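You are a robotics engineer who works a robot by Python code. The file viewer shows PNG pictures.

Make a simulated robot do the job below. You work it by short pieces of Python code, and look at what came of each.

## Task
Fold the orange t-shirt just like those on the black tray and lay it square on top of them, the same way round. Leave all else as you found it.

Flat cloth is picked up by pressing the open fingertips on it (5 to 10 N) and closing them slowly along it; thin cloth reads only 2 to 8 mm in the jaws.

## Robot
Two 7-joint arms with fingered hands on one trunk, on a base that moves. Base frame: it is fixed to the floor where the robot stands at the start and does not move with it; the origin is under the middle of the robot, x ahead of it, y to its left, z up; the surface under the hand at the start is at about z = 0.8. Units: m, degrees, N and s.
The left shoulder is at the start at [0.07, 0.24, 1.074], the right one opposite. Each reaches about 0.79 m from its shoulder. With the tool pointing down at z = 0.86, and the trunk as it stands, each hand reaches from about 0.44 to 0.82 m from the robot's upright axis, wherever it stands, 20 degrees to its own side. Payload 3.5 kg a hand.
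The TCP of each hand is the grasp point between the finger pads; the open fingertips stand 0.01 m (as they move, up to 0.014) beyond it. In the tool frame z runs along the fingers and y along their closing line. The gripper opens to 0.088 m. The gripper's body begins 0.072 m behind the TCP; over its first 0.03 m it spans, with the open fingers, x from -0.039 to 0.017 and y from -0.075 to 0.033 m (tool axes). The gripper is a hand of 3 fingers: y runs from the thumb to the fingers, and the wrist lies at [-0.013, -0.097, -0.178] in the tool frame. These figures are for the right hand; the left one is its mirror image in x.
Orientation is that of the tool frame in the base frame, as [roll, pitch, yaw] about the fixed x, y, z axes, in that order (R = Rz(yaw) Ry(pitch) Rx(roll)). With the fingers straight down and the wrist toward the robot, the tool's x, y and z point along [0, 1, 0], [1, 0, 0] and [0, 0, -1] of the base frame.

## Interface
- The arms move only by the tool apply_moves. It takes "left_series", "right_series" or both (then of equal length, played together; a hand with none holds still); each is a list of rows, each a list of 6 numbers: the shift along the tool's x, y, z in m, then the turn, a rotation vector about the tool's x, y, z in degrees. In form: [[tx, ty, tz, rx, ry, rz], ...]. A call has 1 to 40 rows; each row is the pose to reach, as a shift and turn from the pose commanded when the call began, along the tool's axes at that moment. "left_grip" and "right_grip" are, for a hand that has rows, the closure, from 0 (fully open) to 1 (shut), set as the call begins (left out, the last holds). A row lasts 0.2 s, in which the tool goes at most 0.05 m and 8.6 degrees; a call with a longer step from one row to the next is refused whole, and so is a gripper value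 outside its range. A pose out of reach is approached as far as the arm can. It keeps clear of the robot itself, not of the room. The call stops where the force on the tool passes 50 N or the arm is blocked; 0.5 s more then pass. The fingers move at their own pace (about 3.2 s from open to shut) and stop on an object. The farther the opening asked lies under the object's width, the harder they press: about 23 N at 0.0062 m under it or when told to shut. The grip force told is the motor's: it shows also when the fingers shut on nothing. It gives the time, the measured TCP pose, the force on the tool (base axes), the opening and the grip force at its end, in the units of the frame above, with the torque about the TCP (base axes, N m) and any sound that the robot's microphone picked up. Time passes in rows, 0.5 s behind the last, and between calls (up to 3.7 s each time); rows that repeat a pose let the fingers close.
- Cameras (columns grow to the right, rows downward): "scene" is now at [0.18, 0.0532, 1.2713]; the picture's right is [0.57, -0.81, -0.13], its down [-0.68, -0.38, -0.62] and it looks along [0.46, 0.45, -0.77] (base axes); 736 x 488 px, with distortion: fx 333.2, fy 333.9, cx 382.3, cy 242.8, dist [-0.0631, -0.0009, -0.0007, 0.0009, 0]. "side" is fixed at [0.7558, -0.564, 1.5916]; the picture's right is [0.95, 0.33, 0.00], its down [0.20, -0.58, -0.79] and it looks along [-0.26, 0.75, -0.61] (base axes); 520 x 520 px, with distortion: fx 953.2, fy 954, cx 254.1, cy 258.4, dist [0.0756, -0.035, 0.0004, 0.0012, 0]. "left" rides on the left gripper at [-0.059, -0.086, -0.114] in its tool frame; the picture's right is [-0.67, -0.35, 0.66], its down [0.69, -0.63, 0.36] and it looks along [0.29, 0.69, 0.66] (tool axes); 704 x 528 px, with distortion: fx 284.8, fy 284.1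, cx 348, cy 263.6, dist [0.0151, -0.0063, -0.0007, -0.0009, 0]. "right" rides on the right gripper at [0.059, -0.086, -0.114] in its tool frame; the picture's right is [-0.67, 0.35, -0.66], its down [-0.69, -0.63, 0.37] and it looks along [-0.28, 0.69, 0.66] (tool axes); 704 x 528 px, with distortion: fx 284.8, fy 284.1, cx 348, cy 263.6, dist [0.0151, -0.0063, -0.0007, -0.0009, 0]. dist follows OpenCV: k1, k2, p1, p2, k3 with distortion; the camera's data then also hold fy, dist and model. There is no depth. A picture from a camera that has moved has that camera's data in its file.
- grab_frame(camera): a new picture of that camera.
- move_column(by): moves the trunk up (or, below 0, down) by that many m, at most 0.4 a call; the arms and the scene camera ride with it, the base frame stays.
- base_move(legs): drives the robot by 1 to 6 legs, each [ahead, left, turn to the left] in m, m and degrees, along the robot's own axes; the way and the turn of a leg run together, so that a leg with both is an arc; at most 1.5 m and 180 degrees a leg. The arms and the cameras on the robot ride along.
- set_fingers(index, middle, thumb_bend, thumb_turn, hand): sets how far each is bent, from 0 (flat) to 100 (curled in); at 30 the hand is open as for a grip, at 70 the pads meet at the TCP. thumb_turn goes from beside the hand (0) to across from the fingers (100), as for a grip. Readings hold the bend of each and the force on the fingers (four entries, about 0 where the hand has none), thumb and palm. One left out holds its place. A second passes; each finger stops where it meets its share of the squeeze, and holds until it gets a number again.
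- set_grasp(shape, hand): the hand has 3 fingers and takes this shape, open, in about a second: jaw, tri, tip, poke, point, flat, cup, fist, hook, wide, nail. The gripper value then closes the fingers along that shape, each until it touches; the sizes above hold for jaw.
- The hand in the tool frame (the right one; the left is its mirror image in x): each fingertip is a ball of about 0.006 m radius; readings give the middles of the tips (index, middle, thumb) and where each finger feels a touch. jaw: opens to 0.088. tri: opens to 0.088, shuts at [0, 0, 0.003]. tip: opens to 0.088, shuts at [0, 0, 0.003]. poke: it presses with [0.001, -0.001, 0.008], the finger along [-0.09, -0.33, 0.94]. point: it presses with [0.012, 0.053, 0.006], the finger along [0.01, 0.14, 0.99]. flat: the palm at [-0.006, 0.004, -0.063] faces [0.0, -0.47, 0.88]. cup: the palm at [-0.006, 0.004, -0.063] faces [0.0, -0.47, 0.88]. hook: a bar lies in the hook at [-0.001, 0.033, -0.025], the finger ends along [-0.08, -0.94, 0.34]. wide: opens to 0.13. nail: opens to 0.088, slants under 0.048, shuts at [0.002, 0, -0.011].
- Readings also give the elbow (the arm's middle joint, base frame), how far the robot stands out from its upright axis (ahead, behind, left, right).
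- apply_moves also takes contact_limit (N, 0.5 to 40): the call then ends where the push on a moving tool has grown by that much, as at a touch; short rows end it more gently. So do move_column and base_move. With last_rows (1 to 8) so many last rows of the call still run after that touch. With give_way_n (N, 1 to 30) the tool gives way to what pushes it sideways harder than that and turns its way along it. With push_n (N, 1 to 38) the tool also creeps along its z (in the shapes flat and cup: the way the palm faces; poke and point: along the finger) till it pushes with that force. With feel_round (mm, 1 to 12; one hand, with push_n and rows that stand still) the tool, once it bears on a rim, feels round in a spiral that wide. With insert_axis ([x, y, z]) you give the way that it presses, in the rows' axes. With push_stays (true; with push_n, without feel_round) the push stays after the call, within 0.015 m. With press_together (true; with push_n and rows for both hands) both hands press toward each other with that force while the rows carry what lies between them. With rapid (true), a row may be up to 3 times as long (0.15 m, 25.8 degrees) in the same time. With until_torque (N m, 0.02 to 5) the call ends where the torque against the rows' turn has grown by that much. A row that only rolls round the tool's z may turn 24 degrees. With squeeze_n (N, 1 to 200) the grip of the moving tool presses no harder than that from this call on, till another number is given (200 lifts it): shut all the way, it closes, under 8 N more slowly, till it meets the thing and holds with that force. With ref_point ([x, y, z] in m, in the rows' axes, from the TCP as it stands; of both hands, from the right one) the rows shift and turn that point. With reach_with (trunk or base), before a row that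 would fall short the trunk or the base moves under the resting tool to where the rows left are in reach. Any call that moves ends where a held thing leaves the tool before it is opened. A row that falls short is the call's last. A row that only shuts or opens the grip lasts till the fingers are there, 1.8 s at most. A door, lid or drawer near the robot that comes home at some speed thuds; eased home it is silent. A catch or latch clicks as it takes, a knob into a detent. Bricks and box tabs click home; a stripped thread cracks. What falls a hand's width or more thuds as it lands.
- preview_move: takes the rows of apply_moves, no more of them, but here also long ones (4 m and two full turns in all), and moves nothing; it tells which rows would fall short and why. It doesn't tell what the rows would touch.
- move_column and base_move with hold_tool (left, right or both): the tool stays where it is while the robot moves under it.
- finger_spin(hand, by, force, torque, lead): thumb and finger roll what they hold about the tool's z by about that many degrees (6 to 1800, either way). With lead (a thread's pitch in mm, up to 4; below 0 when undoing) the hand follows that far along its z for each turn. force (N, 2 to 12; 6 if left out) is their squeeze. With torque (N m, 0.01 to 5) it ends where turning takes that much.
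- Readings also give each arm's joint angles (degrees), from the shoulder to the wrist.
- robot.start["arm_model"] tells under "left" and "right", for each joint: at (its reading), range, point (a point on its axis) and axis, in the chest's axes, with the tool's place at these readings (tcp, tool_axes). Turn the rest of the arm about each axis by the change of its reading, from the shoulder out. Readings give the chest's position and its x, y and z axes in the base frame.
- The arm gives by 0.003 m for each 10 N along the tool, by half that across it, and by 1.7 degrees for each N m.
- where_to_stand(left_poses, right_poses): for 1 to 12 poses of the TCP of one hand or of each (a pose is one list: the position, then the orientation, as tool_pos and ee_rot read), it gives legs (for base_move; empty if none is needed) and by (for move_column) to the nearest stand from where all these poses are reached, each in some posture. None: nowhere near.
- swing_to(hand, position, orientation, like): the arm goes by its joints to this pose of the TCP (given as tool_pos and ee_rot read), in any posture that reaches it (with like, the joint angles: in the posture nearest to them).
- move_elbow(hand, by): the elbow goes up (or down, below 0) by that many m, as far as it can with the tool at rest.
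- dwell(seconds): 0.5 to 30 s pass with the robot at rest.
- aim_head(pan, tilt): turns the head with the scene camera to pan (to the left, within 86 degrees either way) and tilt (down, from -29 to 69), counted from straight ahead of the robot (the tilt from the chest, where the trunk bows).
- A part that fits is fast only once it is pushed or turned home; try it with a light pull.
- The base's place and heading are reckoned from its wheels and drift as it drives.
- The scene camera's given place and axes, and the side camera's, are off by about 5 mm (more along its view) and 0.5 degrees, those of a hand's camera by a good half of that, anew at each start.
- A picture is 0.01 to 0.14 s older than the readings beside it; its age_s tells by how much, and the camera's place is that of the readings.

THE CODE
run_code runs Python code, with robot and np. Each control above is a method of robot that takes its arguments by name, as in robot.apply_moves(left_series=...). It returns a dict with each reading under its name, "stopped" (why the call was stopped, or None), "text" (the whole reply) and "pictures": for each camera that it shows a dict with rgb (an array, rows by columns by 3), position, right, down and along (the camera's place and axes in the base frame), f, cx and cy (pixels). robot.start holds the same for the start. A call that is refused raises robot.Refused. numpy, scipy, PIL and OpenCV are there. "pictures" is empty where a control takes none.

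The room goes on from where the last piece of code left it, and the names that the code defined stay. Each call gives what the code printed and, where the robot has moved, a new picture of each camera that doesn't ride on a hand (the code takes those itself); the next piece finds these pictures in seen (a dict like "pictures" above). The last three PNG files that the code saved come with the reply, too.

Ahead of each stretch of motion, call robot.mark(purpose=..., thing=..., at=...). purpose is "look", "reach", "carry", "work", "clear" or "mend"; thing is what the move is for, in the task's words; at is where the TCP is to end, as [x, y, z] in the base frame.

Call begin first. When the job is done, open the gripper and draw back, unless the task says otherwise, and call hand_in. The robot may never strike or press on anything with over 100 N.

Request:
begin()

```text
The code runs in /workdir/runs/start0.
t: 0.0
left_tool_pos: [0.3859, 0.4075, 0.9417]
left_ee_rot: [180.0, 0.1, 90.0]
left_wrist_force: [0.0, 0.0, 0.0]
left_ft_torque: [0.0, 0.0, 0.0]
left_finger_gap: 0.0876
left_finger_force: 0.0
left_shape: jaw
left_bend: [30.0, 30.0, 30.0, 97.0]
left_finger forces: [0.1, 0.0, 0.0, 0.0, 0.0, 0.1]
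left_fingertips: [[-0.0047, 0.0488, 0.0024], [0.0093, 0.0504, 0.003], [0.0006, -0.0495, 0.0012]]
left_joint angles: [-21.3, 79.1, 47.8, 133.7, 101.0, -86.9, 57.5]
left_elbow: [0.037, 0.539, 1.046]
right_tool_pos: [0.4047, 0.0213, 1.0246]
right_ee_rot: [-180.0, 0.0, 90.0]
right_wrist_force: [0.0, 0.0, 0.0]
right_ft_torque: [0.0, 0.0, 0.0]
right_finger_gap: 0.0876
right_finger_force: 0.1
right_shape: jaw
right_bend: [30.0, 30.0, 30.0, 97.0]
right_finger forces: [0.0, 0.1, 0.1, 0.0, 0.0, 0.1]
right_fingertips: [[0.0048, 0.049, 0.0024], [-0.0084, 0.0499, 0.0029], [0.0002, -0.0494, 0.0006]]
right_joint angles: [134.4, 42.7, -84.4, 123.0, -127.1, 102.1, -101.4]
right_elbow: [0.344, -0.27, 1.271]
trunk travel left (down, up): [-0.161, 0.294]
robot x, y, heading: [-0.0057, -0.0032, -0.1]
stands out: [0.47, 0.23, 0.61, 0.33]
chest position: [0.0412, 0.0017, 1.0789]
chest axes: [[0.9735, -0.0004, -0.2285], [0.0, 1.0, -0.0016], [0.2285, 0.0016, 0.9735]]
head pan, tilt: [35.7, 40.1]
at 0 s; pictures: scene, side
```

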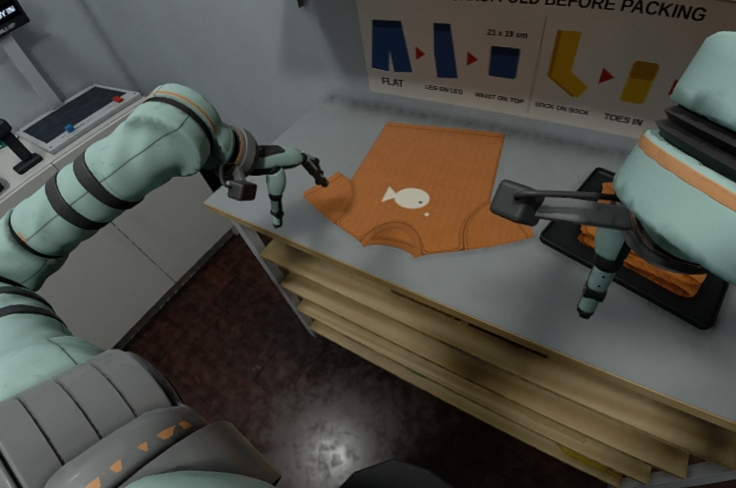

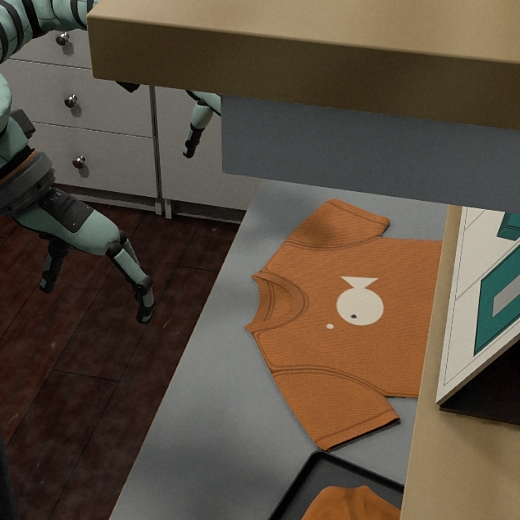

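```python
from PIL import Image
import cv2, json
print(robot.start.keys())
for k,v in robot.start['pictures'].items():
    print(k,{a:(b if a!='rgb' else b.shape) for a,b in v.items()})
def save(p,name,scale=1,crop=None):
    im=p['rgb'] if isinstance(p,dict) else p
    if crop: im=im[crop[1]:crop[3],crop[0]:crop[2]]
    im=Image.fromarray(np.ascontiguousarray(im).astype(np.uint8))
    if scale!=1: im=im.resize((int(im.width*scale),int(im.height*scale)),Image.LANCZOS)
    im.save(name)
r=robot.grab_frame(camera='right'); print(r.keys())
R0=r['pictures']['right']
L0=robot.grab_frame(camera='left')['pictures']['left']
S0=robot.start['pictures']['scene'];D0=robot.start['pictures']['side']
save(R0,'r0.png',1.5);save(L0,'l0.png',1.5);save(S0,'s0.png',2)
print({a:(b if a!='rgb' else b.shape) for a,b in R0.items()})
print(robot.start['arm_model'])
```

```text
dict_keys(['stopped', 'text', 't', 'left_tool_pos', 'left_ee_rot', 'left_wrist_force', 'left_ft_torque', 'left_finger_gap', 'left_finger_force', 'left_shape', 'left_bend', 'left_finger forces', 'left_fingertips', 'left_joint angles', 'left_elbow', 'right_tool_pos', 'right_ee_rot', 'right_wrist_force', 'right_ft_torque', 'right_finger_gap', 'right_finger_force', 'right_shape', 'right_bend', 'right_finger forces', 'right_fingertips', 'right_joint angles', 'right_elbow', 'trunk travel left (down, up)', 'robot x, y, heading', 'stands out', 'chest position', 'chest axes', 'head pan, tilt', 'pictures', 'arm_model'])
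scene {'position': array([0.18  , 0.0532, 1.2713]), 'right': array([ 0.5683, -0.8121, -0.1321]), 'down': array([-0.6838, -0.3769, -0.6248]), 'along': array([ 0.4576,  0.4454, -0.7696]), 'f': 333.2, 'cx': 382.3, 'cy': 242.8, 'fy': 333.9, 'dist': array([-0.0631, -0.0009, -0.0007,  0.0009,  0.    ]), 'model': 'radial', 'age_s': 0.028, 'rgb': (488, 736, 3)}
right {'position': array([0.3191, 0.0796, 1.1393]), 'right': array([ 0.3503, -0.6697,  0.6549]), 'down': array([-0.6299, -0.6859, -0.3643]), 'along': array([ 0.6931, -0.2849, -0.6621]), 'f': 284.8, 'cx': 348.0, 'cy': 263.6, 'fy': 284.1, 'dist': array([ 0.0151, -0.0063, -0.0007, -0.0009,  0.    ]), 'model': 'radial', 'age_s': 0.033, 'rgb': (528, 704, 3)}
left {'position': array([0.2999, 0.3488, 1.0554]), 'right': array([-0.3503, -0.6706, -0.6538]), 'down': array([-0.6304,  0.6851, -0.365 ]), 'along': array([ 0.6927,  0.2844, -0.6628]), 'f': 284.8, 'cx': 348.0, 'cy': 263.6, 'fy': 284.1, 'dist': array([ 0.0151, -0.0063, -0.0007, -0.0009,  0.    ]), 'model': 'radial', 'age_s': 0.038, 'rgb': (528, 704, 3)}
side {'position': array([ 0.7558, -0.564 ,  1.5916]), 'right': array([0.9457, 0.3252, 0.    ]), 'down': array([ 0.1988, -0.5781, -0.7914]), 'along': array([-0.2573,  0.7484, -0.6113]), 'f': 953.2, 'cx': 254.1, 'cy': 258.4, 'fy': 954.0, 'dist': array([ 0.0756, -0.035 ,  0.0004,  0.0012,  0.    ]), 'model': 'radial', 'age_s': 0.066, 'rgb': (520, 520, 3)}
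dict_keys(['stopped', 'text', 'taken', 'pictures'])
{'position': array([0.3191, 0.0796, 1.1393]), 'right': array([ 0.3503, -0.6697,  0.6549]), 'down': array([-0.6299, -0.6859, -0.3643]), 'along': array([ 0.6931, -0.2849, -0.6621]), 'f': 284.8, 'cx': 348.0, 'cy': 263.6, 'fy': 284.1, 'dist': array([ 0.0151, -0.0063, -0.0007, -0.0009,  0.    ]), 'model': 'radial', 'age_s': 0.033, 'rgb': (528, 704, 3)}
{'left': {'at': [-21.31, 79.07, 47.81, 133.73, 101.02, -86.93, 57.48], 'range': [[-66.0, 170.0], [-23.0, 147.0], [-147.0, 147.0], [2.0, 144.0], [-164.0, 164.0], [-164.0, 164.0], [-172.0, 172.0]], 'point': [[0.0368, 0.1713, 0.001], [0.0295, 0.2383, 0.0023], [0.014, 0.3261, -0.0119], [0.0028, 0.5376, -0.0321], [0.0843, 0.5158, 0.0137], [0.2283, 0.4168, 0.0987], [0.2707, 0.4169, 0.0636]], 'axis': [[0.0012, -0.9549, -0.297], [0.9326, 0.1083, -0.3444], [0.1712, -0.9725, 0.1578], [0.4774, -0.0582, -0.8768], [-0.7411, 0.5094, -0.4374], [-0.851, -0.4653, -0.2437], [-0.7697, -0.0016, 0.6384]], 'slides': [False, False, False, False, False, False, False], 'tcp': [0.3636, 0.4045, -0.052], 'tool_axes': [[-0.0003, 1.0, 0.0021], [0.9731, -0.0001, 0.2305], [0.2305, 0.0021, -0.9731]]}, 'right': {'at': [134.4, 42.68, -84.42, 122.96, -127.08, 102.09, -101.4], 'range': [[-66.0, 170.0], [-23.0, 147.0], [-147.0, 147.0], [2.0, 144.0], [-164.0, 164.0], [-164.0, 164.0], [-172.0, 172.0]], 'point': [[0.0369, -0.1747, 0.0004], [0.051, -0.2322, 0.0327], [0.1091, -0.2525, 0.0988], [0.2515, -0.2721, 0.2557], [0.257, -0.1769, 0.2453], [0.2278, 0.0047, 0.1825], [0.2701, 0.0049, 0.1474]], 'axis': [[-0.0005, -0.9558, 0.294], [0.7017, -0.2098, -0.6809], [0.6429, -0.2255, 0.732], [-0.7282, 0.1164, 0.6754], [-0.1505, 0.9343, -0.3232], [-0.157, 0.1737, -0.9722], [0.7698, 0.0028, -0.6383]], 'slides': [False, False,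 False, False, False, False, False], 'tcp': [0.3631, 0.018, 0.0318], 'tool_axes': [[-0.0013, 1.0, 0.0028], [0.973, 0.0007, 0.2307], [0.2307, 0.0031, -0.973]]}}
at 0 s; pictures: r0.png, l0.png, s0.png
```

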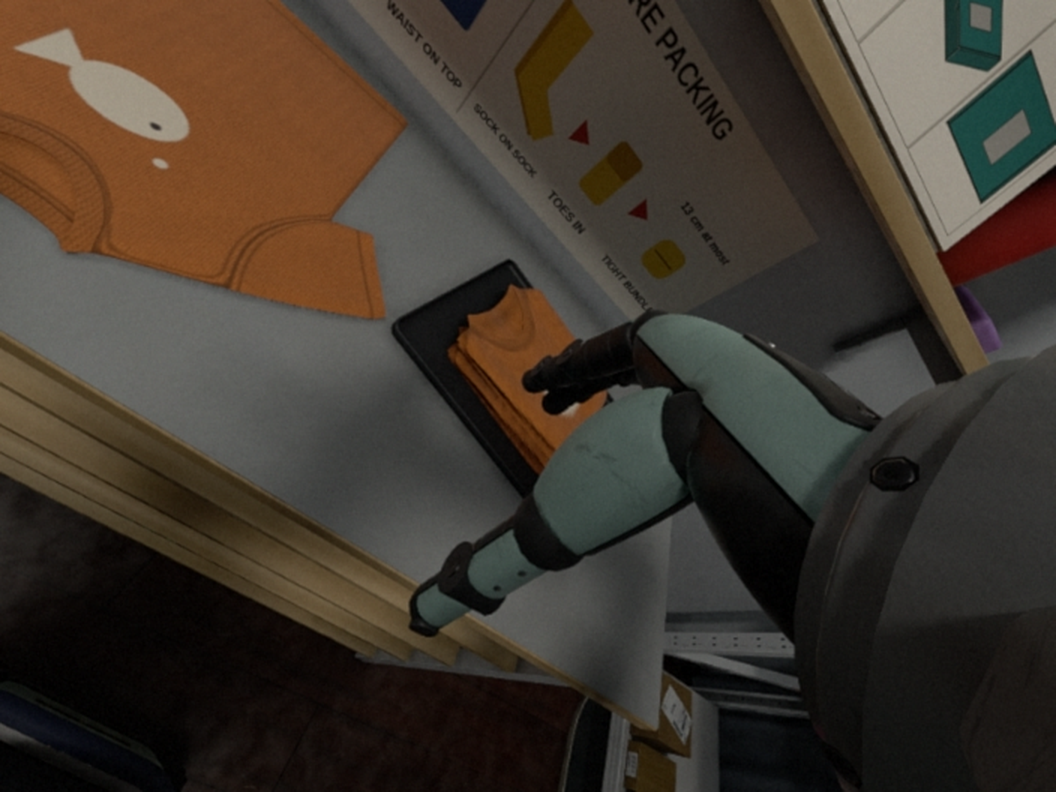

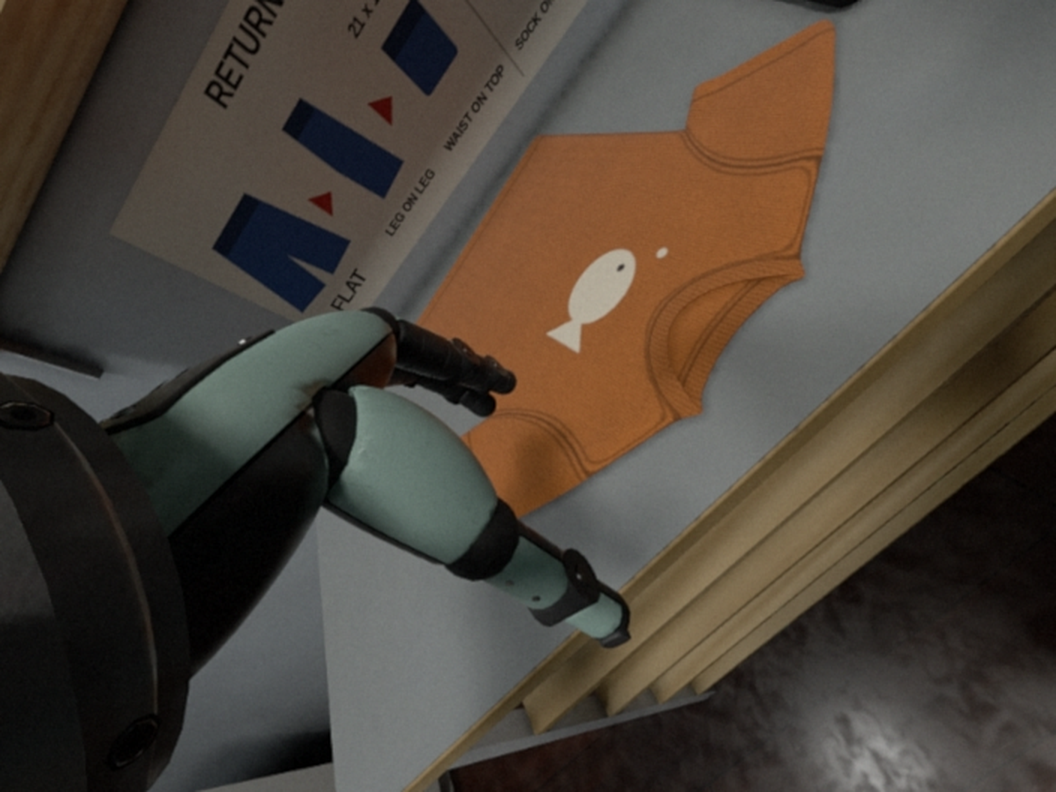

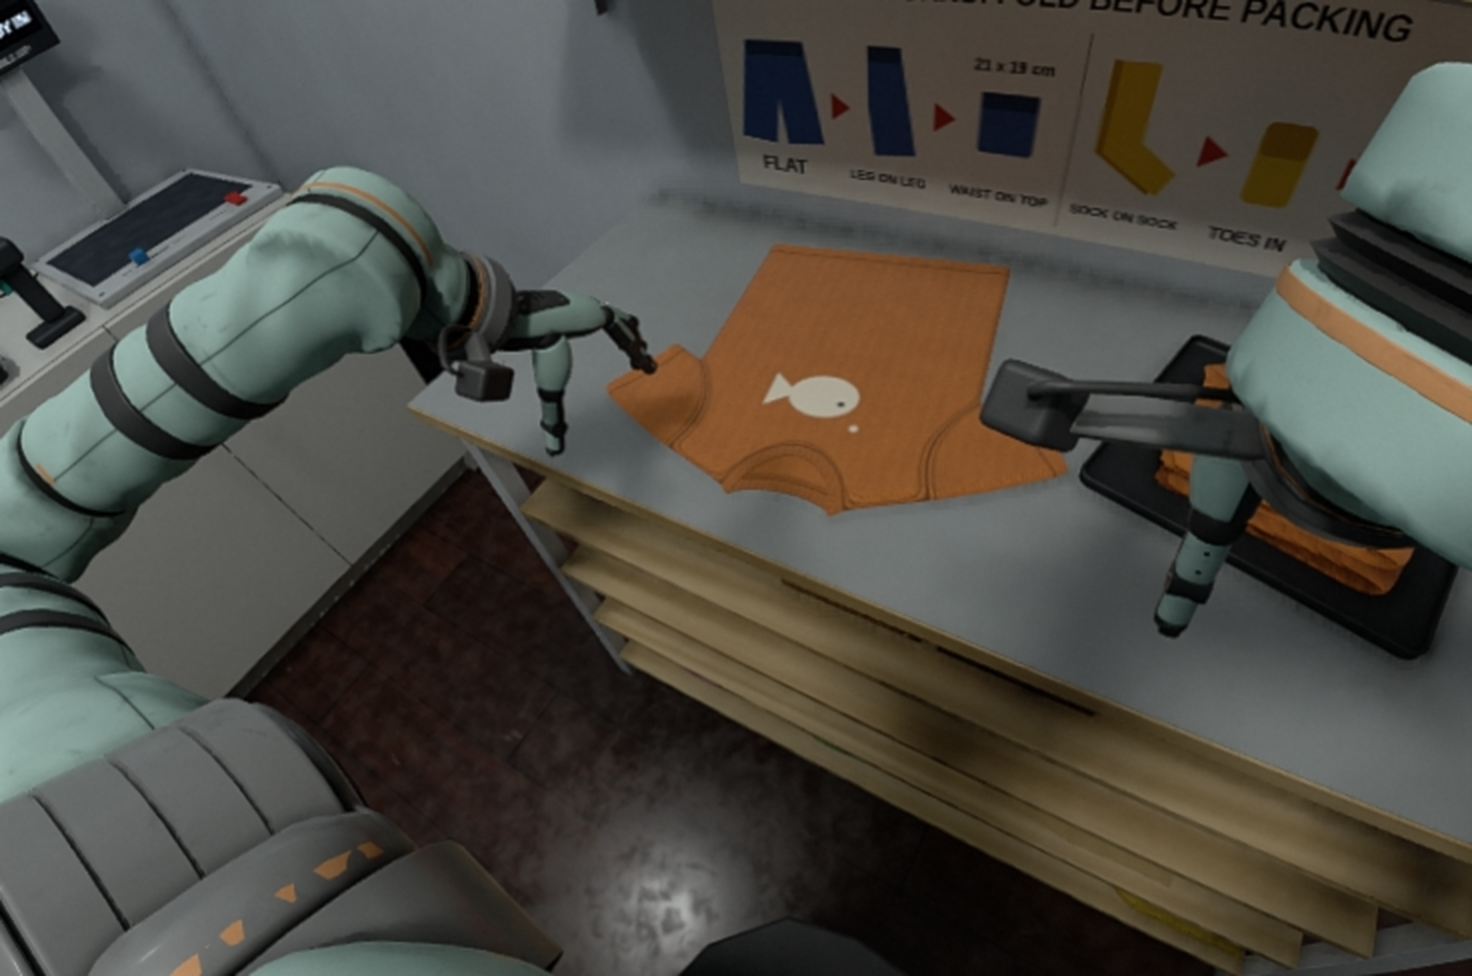

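```python
def Kd(p):
    K=np.array([[p['f'],0,p['cx']],[0,p.get('fy',p['f']),p['cy']],[0,0,1.]])
    return K,np.array(p.get('dist',np.zeros(5)),float)
def camR(p):
    M=np.array([p['right'],p['down'],p['along']],float)
    u,s,vt=np.linalg.svd(M); return u@vt
def proj(p,X):
    X=np.atleast_2d(np.array(X,float)); K,d=Kd(p)
    c=(X-p['position'])@camR(p).T
    x=c[:,0]/c[:,2];y=c[:,1]/c[:,2];r2=x*x+y*y
    k=1+d[0]*r2+d[1]*r2**2+d[4]*r2**3
    xd=x*k+2*d[2]*x*y+d[3]*(r2+2*x*x); yd=y*k+d[2]*(r2+2*y*y)+2*d[3]*x*y
    uv=np.stack([K[0,0]*xd+K[0,2],K[1,1]*yd+K[1,2]],1)
    uv[(c[:,2]<=0)|(r2>4.5)]=-1e4
    return uv
def ray(p,u,v):
    K,d=Kd(p)
    n=cv2.undistortPointsIter(np.array([[[u,v]]],float),K,d,None,None,(cv2.TERM_CRITERIA_COUNT|cv2.TERM_CRITERIA_EPS,100,1e-9))[0,0]
    w=camR(p).T@np.array([n[0],n[1],1]); return w/np.linalg.norm(w)
def onz(p,u,v,z):
    w=ray(p,u,v);o=np.array(p['position']); return o+w*(z-o[2])/w[2]
def tri(obs):
    A=np.zeros((3,3));b=np.zeros(3)
    for p,u,v in obs:
        w=ray(p,u,v);M=np.eye(3)-np.outer(w,w);A+=M;b+=M@p['position']
    X=np.linalg.solve(A,b)
    return X,[np.round(proj(p,X)[0]-[u,v],1) for p,u,v in obs]
from PIL import ImageDraw
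def ortho(p,z,xr=(0.35,0.95),yr=(-0.35,0.7),res=0.001,grid=0.05,gain=1.0):
    xs=np.arange(xr[1],xr[0],-res);ys=np.arange(yr[1],yr[0],-res)
    Y,X=np.meshgrid(ys,xs)
    uv=proj(p,np.stack([X.ravel(),Y.ravel(),np.full(X.size,z)],1)).astype(np.float32)
    im=cv2.remap(p['rgb'],uv[:,0].reshape(X.shape),uv[:,1].reshape(X.shape),cv2.INTER_CUBIC)
    im=Image.fromarray(np.clip(im.astype(float)*gain,0,255).astype(np.uint8))
    if grid:
        d=ImageDraw.Draw(im,'RGBA')
        for x in np.arange(np.ceil(xr[0]/grid-1e-6)*grid,xr[1],grid):
            v=(xr[1]-x)/res; d.line([(0,v),(im.width,v)],fill=(0,255,255,60)); d.text((2,v-10),'%.2f'%x,fill=(0,255,255,255))
        for y in np.arange(np.ceil(yr[0]/grid-1e-6)*grid,yr[1],grid):
            u=(yr[1]-y)/res; d.line([(u,0),(u,im.height)],fill=(0,255,255,60)); d.text((u+2,2),'%.2f'%y,fill=(0,255,255,255))
    return im
# triangulate the fish's eye and others
print('eye',tri([(S0,841/2,404/2),(R0,155/1.5,126/1.5),(L0,620/1.5,268/1.5),(D0,353.5,316.5)]))
print('bubble',tri([(S0,853/2,429/2),(R0,160/1.5,163/1.5),(L0,662/1.5,252/1.5),(D0,330,326)]))
print('hemR',tri([(S0,1009/2,268/2),(R0,406/1.5,124/1.5),(L0,538/1.5,136/1.5)]))
print('sleeveR',tri([(S0,1067/2,472/2),(R0,384/1.5,318/1.5),(L0,834/1.5,21/1.5),(D0,323,449)]))
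a=[ortho(p,0.8,gain=1.4) for p in (S0,R0,L0,D0)]
W,H=a[0].size
im=Image.new('RGB',(W*2,H*2))
for i,x in enumerate(a): im.paste(x,((i%2)*W,(i//2)*H))
im.save('o.png')
g=lambda p,k=1.8:np.clip(p['rgb']*k,0,255)
save(g(R0),'r0c.png',6,(250,160,440,350))
save(g(S0),'s0c.png',5,(520,150,736,340))
```

```text
eye (array([0.58235751, 0.32001215, 0.80647838]), [array([-1.2, -2.3]), array([-2.6, -0.7]), array([ 1.9, -1.5]), array([-0.1,  3. ])])
bubble (array([0.55917463, 0.29228966, 0.80692437]), [array([-1. , -2.7]), array([-2.8, -0.4]), array([ 1.9, -1.2]), array([-0.5,  3.3])])
hemR (array([0.87566767, 0.26284366, 0.79927062]), [array([-0.3, -1.6]), array([0. , 0.4]), array([1.6, 0.5])])
sleeveR (array([0.60264354, 0.10273409, 0.80546813]), [array([-1.2, -2.8]), array([-1.7,  1.1]), array([ 0.9, -2.4]), array([-1.3,  3.3])])
at 0 s; pictures: r0c.png, s0c.png
```

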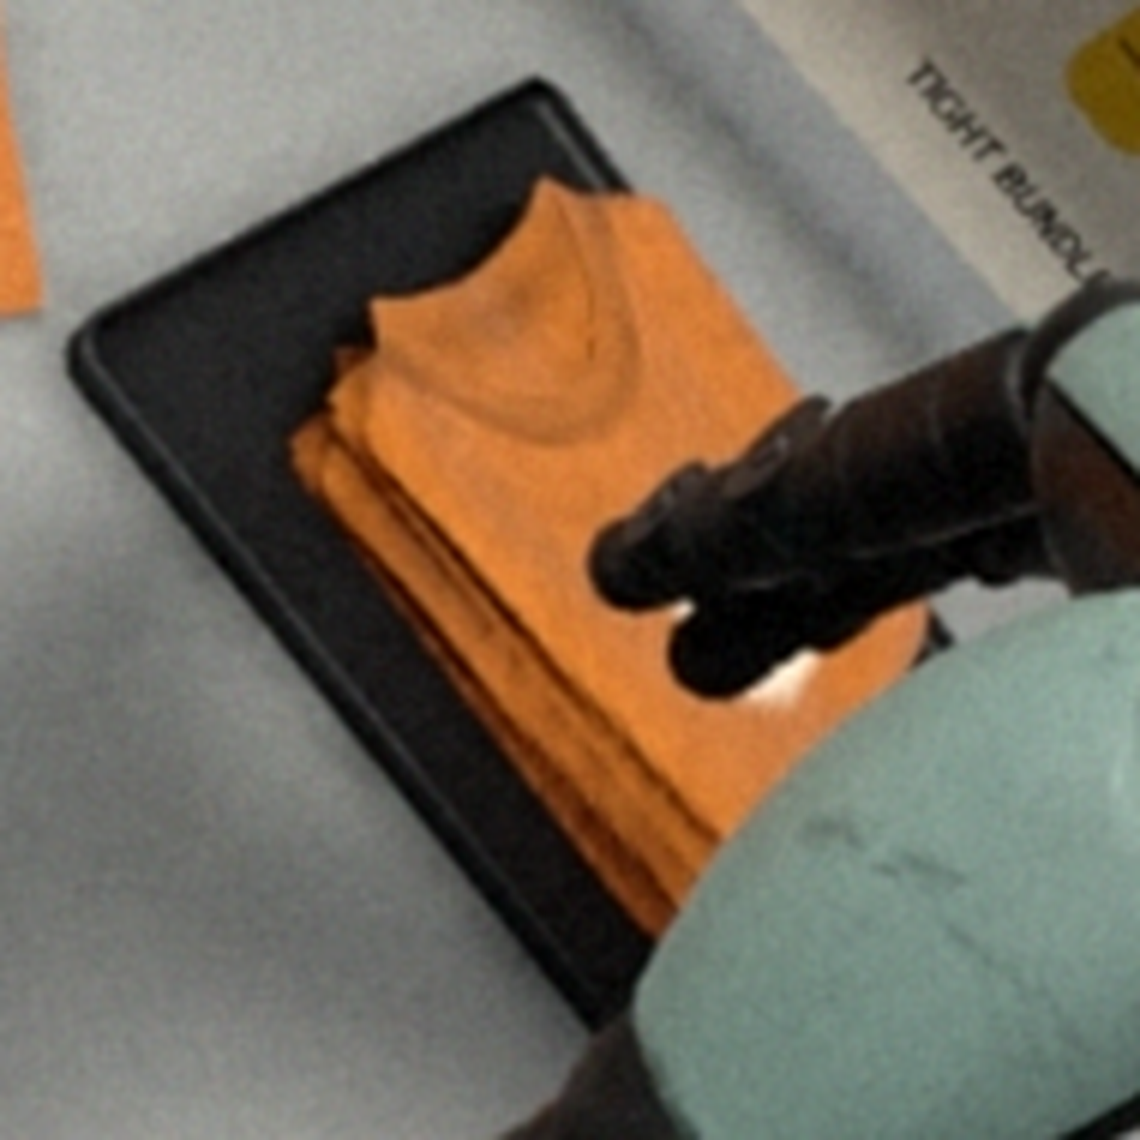

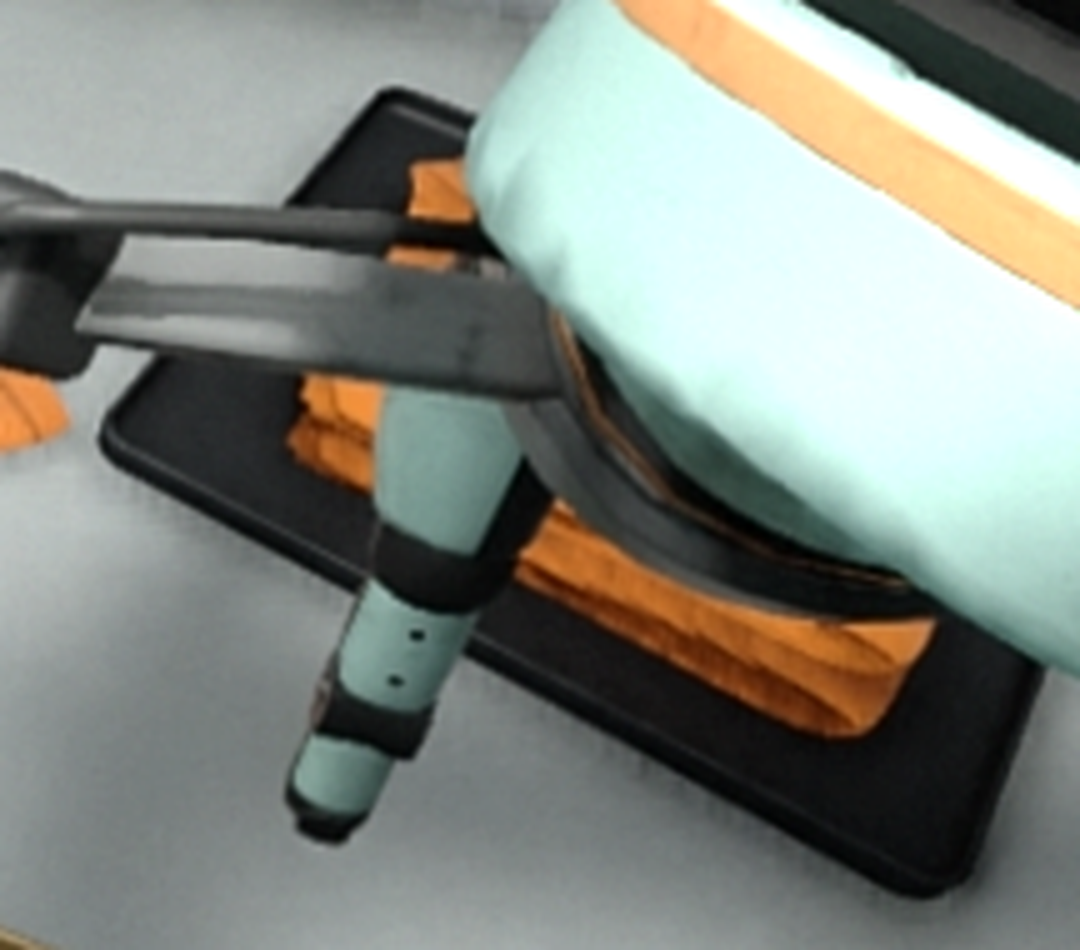

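View /workdir/runs/start0/o.png

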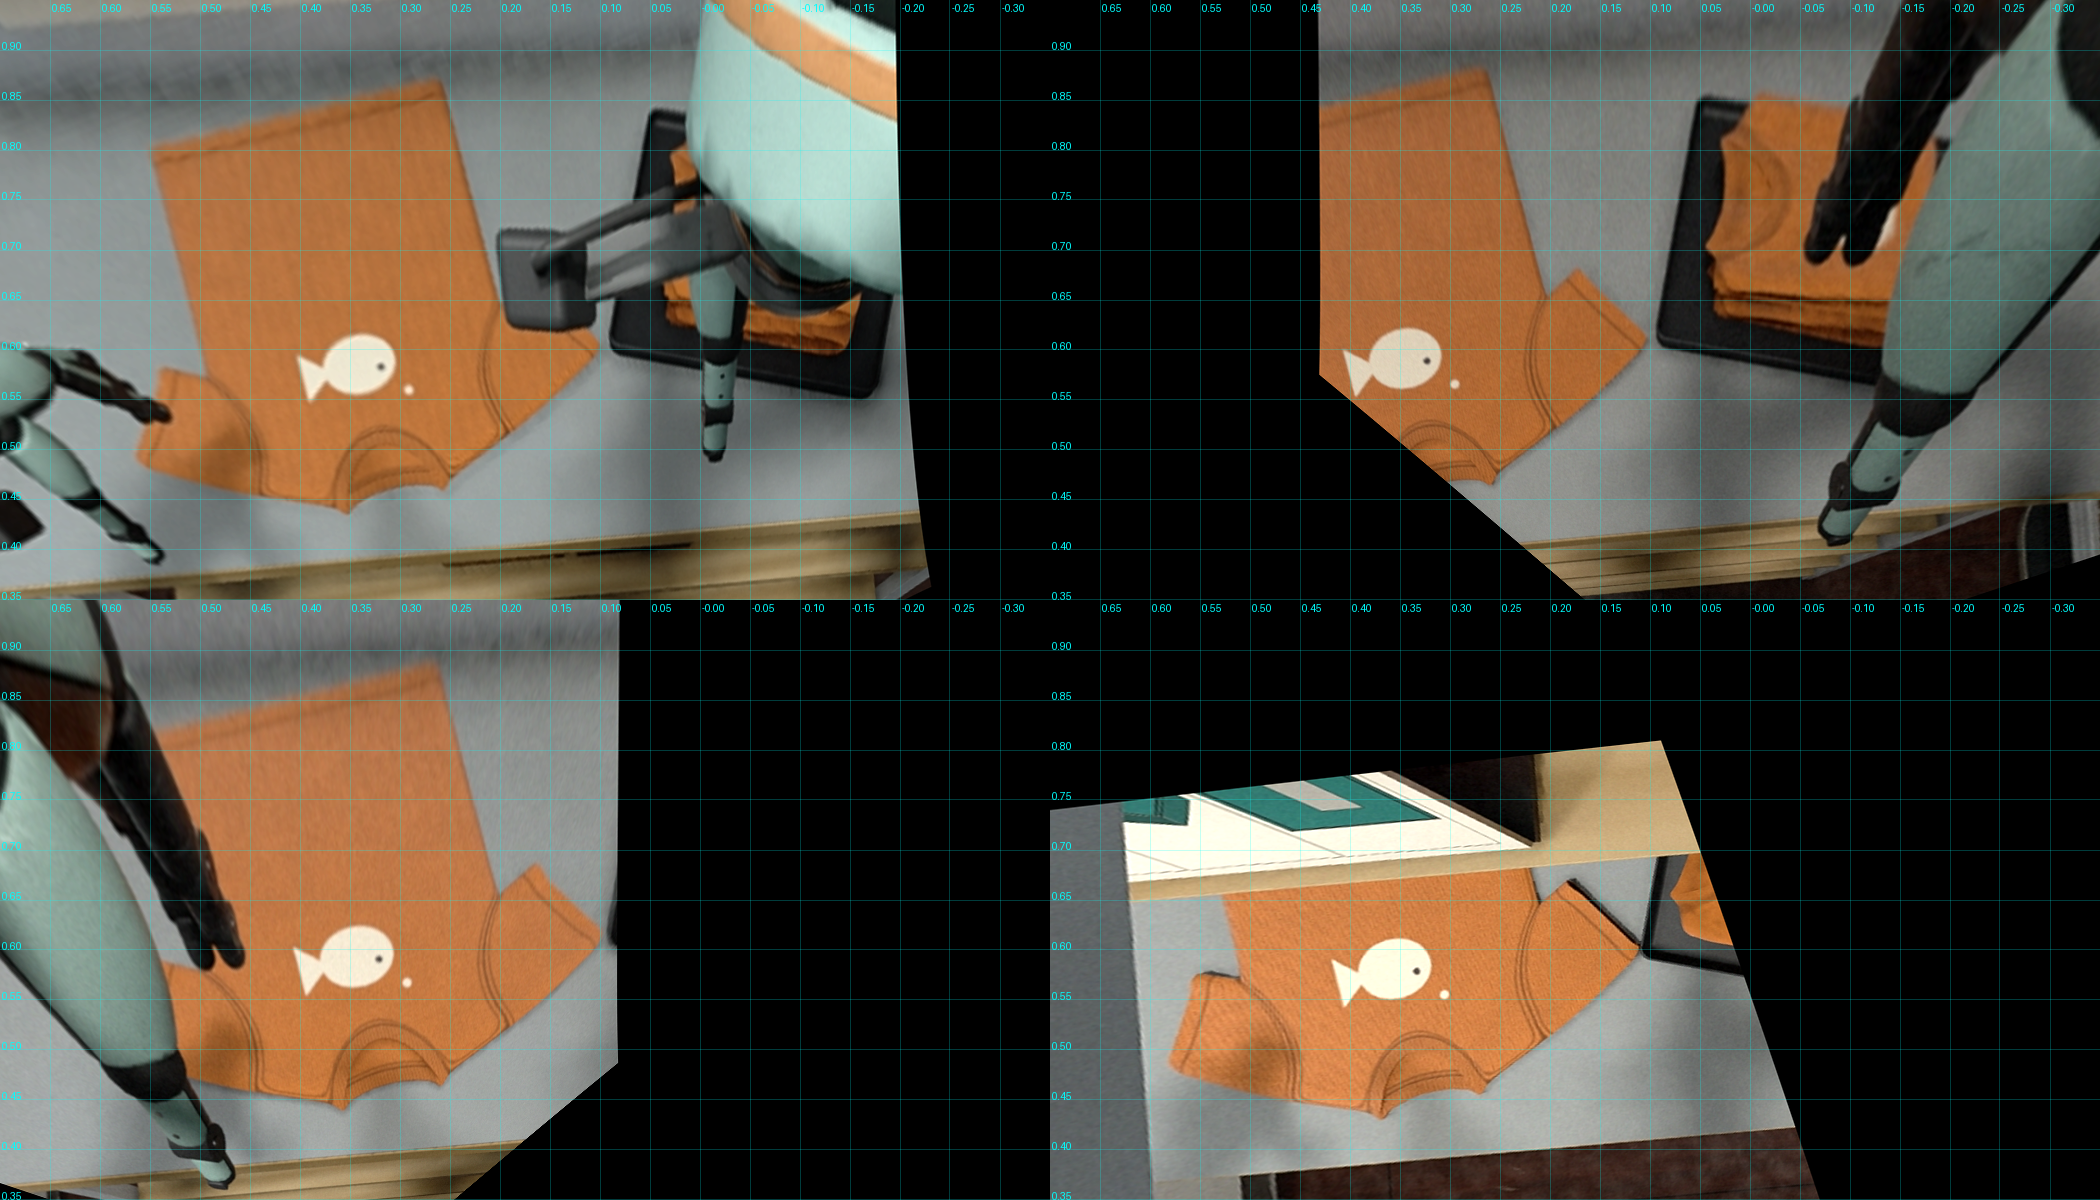

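```python
def plane(p,a,b):
    n=np.cross(ray(p,*a),ray(p,*b));n/=np.linalg.norm(n);return n,n@p['position']
def line2(P1,P2,ys=(-0.2,0.2,0.6)):
    for y in ys:
        A=np.array([P1[0],P2[0],[0,1,0]]);print(np.round(np.linalg.solve(A,[P1[1],P2[1],y]),3))
pr_low=plane(R0,(762/1.5,0),(963/1.5,372/1.5))
pr_top=plane(R0,(790/1.5,0),(987/1.5,368/1.5))
pl_low=plane(L0,(101/1.5,0),(0,268/1.5))
pd_top=plane(D0,(461,207),(419,520))
pd_low=plane(D0,(448,206),(402,520))
print('low r/l');line2(pr_low,pl_low)
print('top r/d');line2(pr_top,pd_low)
print('low l/d');line2(pl_low,pd_low)
save(D0,'d0.png',2)
for z in (1.3,1.4,1.45,1.5): print(z,onz(D0,88,12,z),onz(D0,520,60,z),onz(D0,222,172,z))
```

```text
low r/l
[ 0.715 -0.2    1.15 ]
[0.767 0.2   1.151]
[0.819 0.6   1.151]
top r/d
[ 0.723 -0.2    1.164]
[0.687 0.2   1.158]
[0.65  0.6   1.152]
low l/d
[ 0.723 -0.2    1.151]
[0.687 0.2   1.135]
[0.65  0.6   1.118]
1.3 [0.41844039 0.03642801 1.3       ] [0.73172885 0.05896858 1.3       ] [ 0.58983485 -0.13726633  1.3       ]
1.4 [ 0.53413299 -0.16948009  1.4       ] [ 0.7399837  -0.15466948  1.4       ] [ 0.64675019 -0.28360847  1.4       ]
1.45 [ 0.59197928 -0.27243413  1.45      ] [ 0.74411113 -0.26148851  1.45      ] [ 0.67520787 -0.35677954  1.45      ]
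1.5 [ 0.64982558 -0.37538818  1.5       ] [ 0.74823856 -0.36830754  1.5       ] [ 0.70366554 -0.4299506   1.5       ]
at 0 s; pictures: d0.png
```

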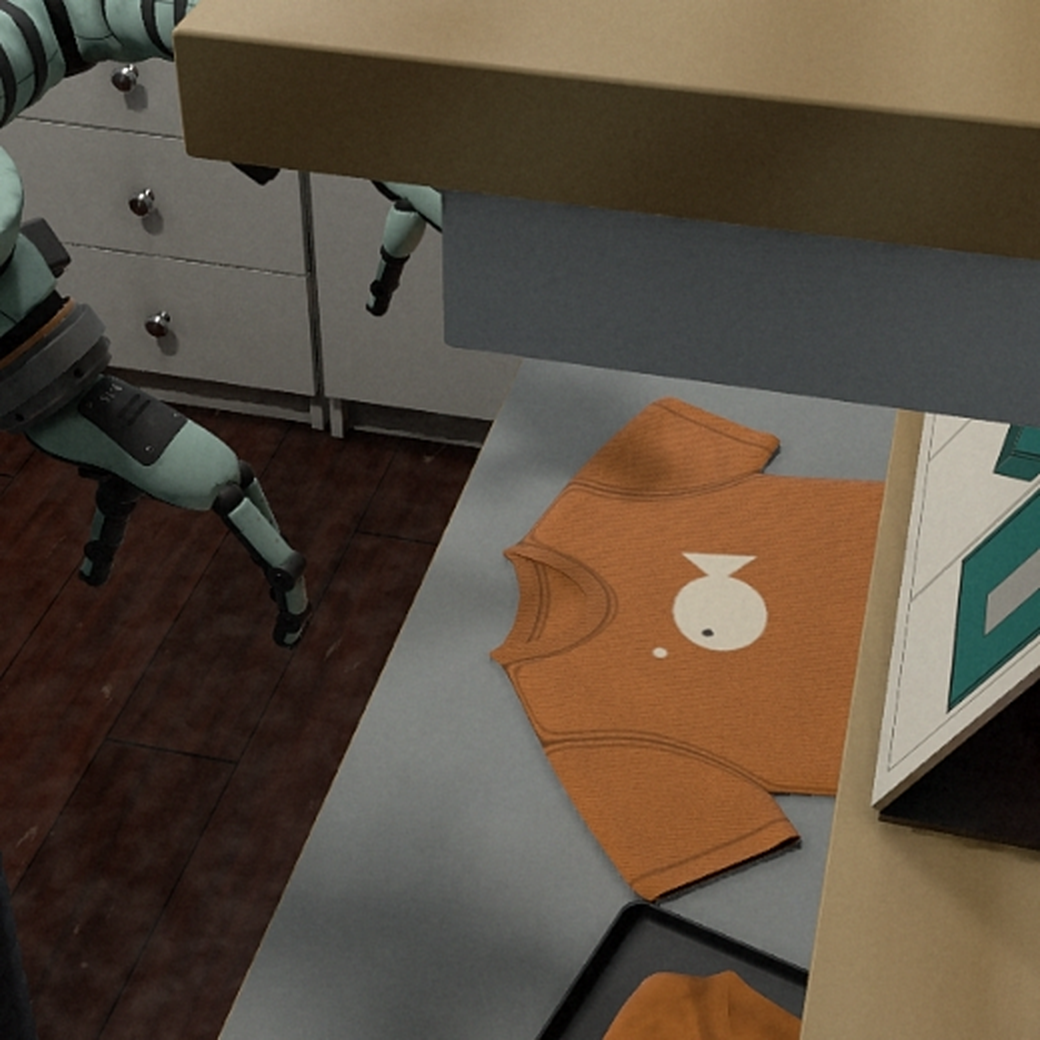

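```python
from scipy.spatial.transform import Rotation as Rot, Slerp
from scipy.optimize import least_squares
np.set_printoptions(precision=4,suppress=True,linewidth=160)
ST=dict(robot.start)
def upd(r):
    for k,v in r.items():
        if k not in('pictures',): ST[k]=v
    return r
def RM(e): return Rot.from_euler('xyz',e,degrees=True).as_matrix()
def EU(R): return Rot.from_matrix(R).as_euler('xyz',degrees=True)
def pose(h): return np.array(ST[h+'_tool_pos'],float),RM(ST[h+'_ee_rot'])
RD=np.array([[0,1,0],[1,0,0],[0,0,-1.]]).T
def Rz(a): return Rot.from_euler('z',a,degrees=True).as_matrix()
def Ry(a): return Rot.from_euler('y',a,degrees=True).as_matrix()
def Rx(a): return Rot.from_euler('x',a,degrees=True).as_matrix()
def ori(yaw,tilt=0,roll=0):
    # yaw: heading of thumb->fingers line; tilt>0: fingers point forward (along heading); roll>0: fingers point to the left
    return Rz(yaw)@Ry(-tilt)@Rx(roll)@RD
def torows(p0,R0_,poses):
    return [list(map(float,np.r_[R0_.T@(np.array(p)-p0),Rot.from_matrix(R0_.T@R).as_rotvec(degrees=True)])) for p,R in poses]
def brief(r=None):
    r=r or ST
    print('t',r.get('t'),'stopped',r.get('stopped'),'base',ST['robot x, y, heading'],'chest',ST['chest position'])
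    for h in('left','right'):
        print(' ',h,ST[h+'_tool_pos'],ST[h+'_ee_rot'],'F',ST[h+'_wrist_force'],'gap',ST[h+'_finger_gap'],'gf',ST[h+'_finger_force'],'elb',ST[h+'_elbow'],'q',ST[h+'_joint angles'])
AM=robot.start['arm_model']
def fk_chest(h,q):
    m=AM[h];R=np.eye(3);t=np.zeros(3);pts=[]
    for i in range(7):
        a=np.array(m['axis'][i]);a=a/np.linalg.norm(a);p=np.array(m['point'][i])
        pts.append(R@p+t)
        Ri=Rot.from_rotvec(a*np.radians(q[i]-m['at'][i])).as_matrix()
        t=t+R@(p-Ri@p);R=R@Ri
    return R@np.array(m['tcp'])+t,R@np.array(m['tool_axes']).T,np.array(pts)
def chest(): return np.array(ST['chest position']),np.array(ST['chest axes']).T
def fk(h,q,ch=None):
    c,C=ch or chest();p,R,pts=fk_chest(h,q);return C@p+c,C@R,pts@C.T+c
for h in('left','right'):
    p,R,pts=fk(h,ST[h+'_joint angles']);print(p,EU(R));print(pts)
p0,R0_=pose('right')
r=robot.preview_move(right_series=torows(p0,R0_,[([0.55,-0.23,0.94],ori(0))]));print(r['text'])
print(robot.where_to_stand(left_poses=[[0.45,0.44,0.81,180,0,100],[0.85,0.5,0.81,180,0,100]],right_poses=[[0.5,0.2,0.81,180,0,100],[0.87,0.3,0.81,180,0,100]]))
```

```text
[0.3835 0.406  0.9446] [179.8642  -0.0197  90.0194]
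[[0.0773 0.173  1.0712]
 [0.0704 0.24   1.074 ]
 [0.0521 0.3278 1.0636]
 [0.0367 0.5393 1.0463]
 [0.1265 0.5175 1.0723]
 [0.2861 0.4186 1.1222]
 [0.3194 0.4186 1.0784]]
[0.4018 0.0195 1.0269] [179.8498  -0.0872  90.0619]
[[ 0.0772 -0.173   1.0711]
 [ 0.0983 -0.2305  1.0995]
 [ 0.17   -0.2507  1.1506]
 [ 0.3444 -0.2702  1.2708]
 [ 0.3474 -0.175   1.2593]
 [ 0.3045  0.0065  1.2045]
 [ 0.3377  0.0066  1.1607]]
every row is in reach
right fingertips at the last pose, as now bent (base frame): [[0.598, -0.226, 0.939], [0.599, -0.24, 0.938], [0.499, -0.231, 0.94]]
{'stopped': None, 'text': 'legs: None\nby: None', 'legs': None, 'by': None, 'pictures': {}}
at 0 s; pictures: scene, side
```

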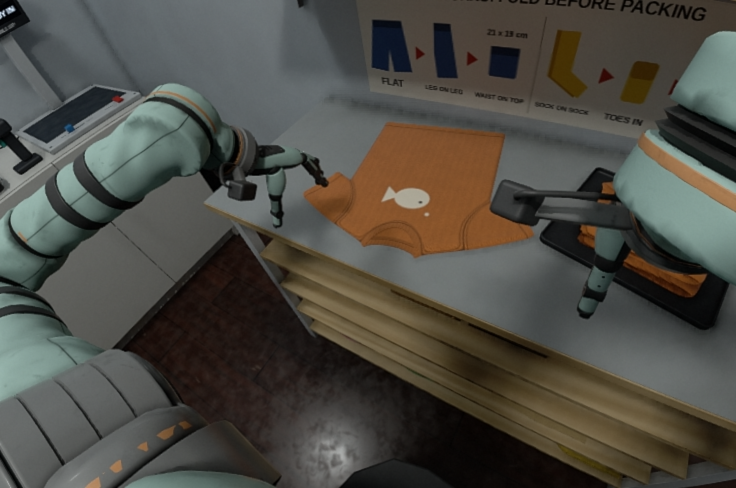

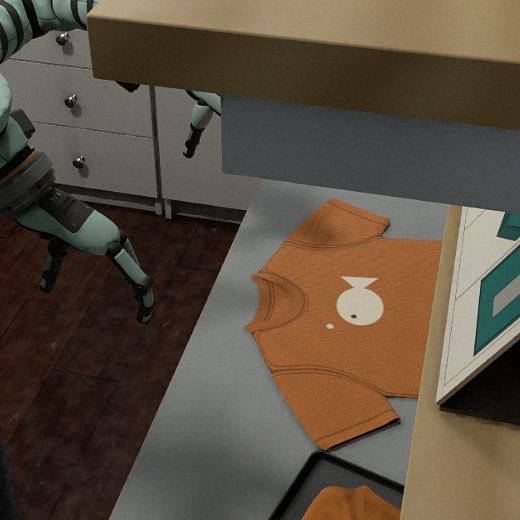

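```python
def interp(keys,n,ease=True):
    # keys: list of (p,R); equal-time keys; returns n poses (excl. start)
    from scipy.interpolate import PchipInterpolator
    P=np.array([k[0] for k in keys],float);t=np.linspace(0,1,len(keys))
    sl=Slerp(t,Rot.from_matrix([k[1] for k in keys]))
    f=PchipInterpolator(t,P,axis=0)
    s=np.linspace(0,1,n+1)[1:]
    if ease: s=0.5*s+0.5*(3*s**2-2*s**3)
    s=np.clip(s,0,1)
    return [(f(x),sl(x).as_matrix()) for x in s]
def maxstep(start,poses):
    a=[start]+list(poses);d=max(np.linalg.norm(np.array(a[i+1][0])-a[i][0]) for i in range(len(poses)))
    g=max(np.degrees(Rot.from_matrix(a[i][1].T@a[i+1][1]).magnitude()) for i in range(len(poses)))
    return d,g
CMD={h:pose(h) for h in('left','right')}
def run(L=None,R=None,lg=None,rg=None,preview=False,**kw):
    a={}
    if L is not None: a['left_series']=torows(*CMD['left'],L)
    if R is not None: a['right_series']=torows(*CMD['right'],R)
    if preview:
        r=robot.preview_move(**a);print(r['text']);return r
    if lg is not None:a['left_grip']=lg
    if rg is not None:a['right_grip']=rg
    r=upd(robot.apply_moves(**a,**kw))
    for h,P in(('left',L),('right',R)):
        if P is not None:
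            m=pose(h)
            CMD[h]=m if (r['stopped'] or 'push_n' in kw or np.linalg.norm(m[0]-P[-1][0])>0.006) else (np.array(P[-1][0],float),P[-1][1])
    brief(r);return r
def grab(c): return robot.grab_frame(camera=c)['pictures'][c]
robot.mark(purpose='look',thing='folded t-shirts on the black tray',at=[0.55,-0.24,0.94])
P=interp([CMD['right'],([0.55,-0.24,0.94],ori(0))],10);print(maxstep(CMD['right'],P))
r=run(R=P);print(r['text']);print(r['pictures'].keys())
R1=grab('right');S1=grab('scene')
save(g(R1,1.6),'r1.png',2);save(g(S1,1.4),'s1.png',2)
```

```text
(np.float64(0.038529284309989496), np.float64(1.9101281320253646e-14))
t 3.1 stopped None base [-0.0057, -0.0032, -0.1] chest [0.0413, 0.0006, 1.0789]
  left [0.3862, 0.407, 0.9419] [-179.9, 0.1, 90.0] F [0.0, -0.2, -0.2] gap 0.0876 gf 0.0 elb [0.037, 0.539, 1.046] q [-21.3, 79.1, 47.8, 133.6, 101.1, -86.9, 57.3]
  right [0.549, -0.2407, 0.9413] [-179.9, 0.0, 90.0] F [-0.9, -2.4, 0.8] gap 0.0876 gf 0.0 elb [0.268, -0.468, 1.183] q [110.9, 82.8, -95.6, 118.5, -131.0, 68.7, -129.2]
t: 3.1
left_tool_pos: [0.3862, 0.407, 0.9419]
left_ee_rot: [-179.9, 0.1, 90.0]
left_wrist_force: [0.0, -0.2, -0.2]
left_ft_torque: [0.13, -0.04, 0.02]
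left_finger_gap: 0.0876
left_finger_force: 0.0
left_shape: jaw
left_bend: [30.0, 30.0, 30.0, 97.0]
left_finger forces: [0.0, 0.1, 0.1, 0.1, 0.1, 0.1]
left_fingertips: [[-0.0047, 0.0488, 0.0024], [0.0093, 0.0504, 0.003], [0.0006, -0.0495, 0.0012]]
left_joint angles: [-21.3, 79.1, 47.8, 133.6, 101.1, -86.9, 57.3]
left_elbow: [0.037, 0.539, 1.046]
right_tool_pos: [0.549, -0.2407, 0.9413]
right_ee_rot: [-179.9, 0.0, 90.0]
right_wrist_force: [-0.9, -2.4, 0.8]
right_ft_torque: [0.29, -0.18, 0.02]
right_finger_gap: 0.0876
right_finger_force: 0.0
right_shape: jaw
right_bend: [30.0, 30.0, 30.0, 97.0]
right_finger forces: [0.1, 0.0, 0.0, 0.0, 0.1, 0.1]
right_fingertips: [[0.0048, 0.049, 0.0024], [-0.0084, 0.0499, 0.0029], [0.0002, -0.0494, 0.0006]]
right_joint angles: [110.9, 82.8, -95.6, 118.5, -131.0, 68.7, -129.2]
right_elbow: [0.268, -0.468, 1.183]
right joints allow a turn about the tool's z of: [340.0, -30.0]
trunk travel left (down, up): [-0.161, 0.294]
robot x, y, heading: [-0.0057, -0.0032, -0.1]
stands out: [0.61, 0.23, 0.61, 0.54]
chest position: [0.0413, 0.0006, 1.0789]
chest axes: [[0.9735, -0.0001, -0.2286], [0.0, 1.0, -0.0005], [0.2286, 0.0005, 0.9735]]
head pan, tilt: [35.7, 40.1]
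dict_keys([])
at 3 s; pictures: scene, side, r1.png, s1.png
```

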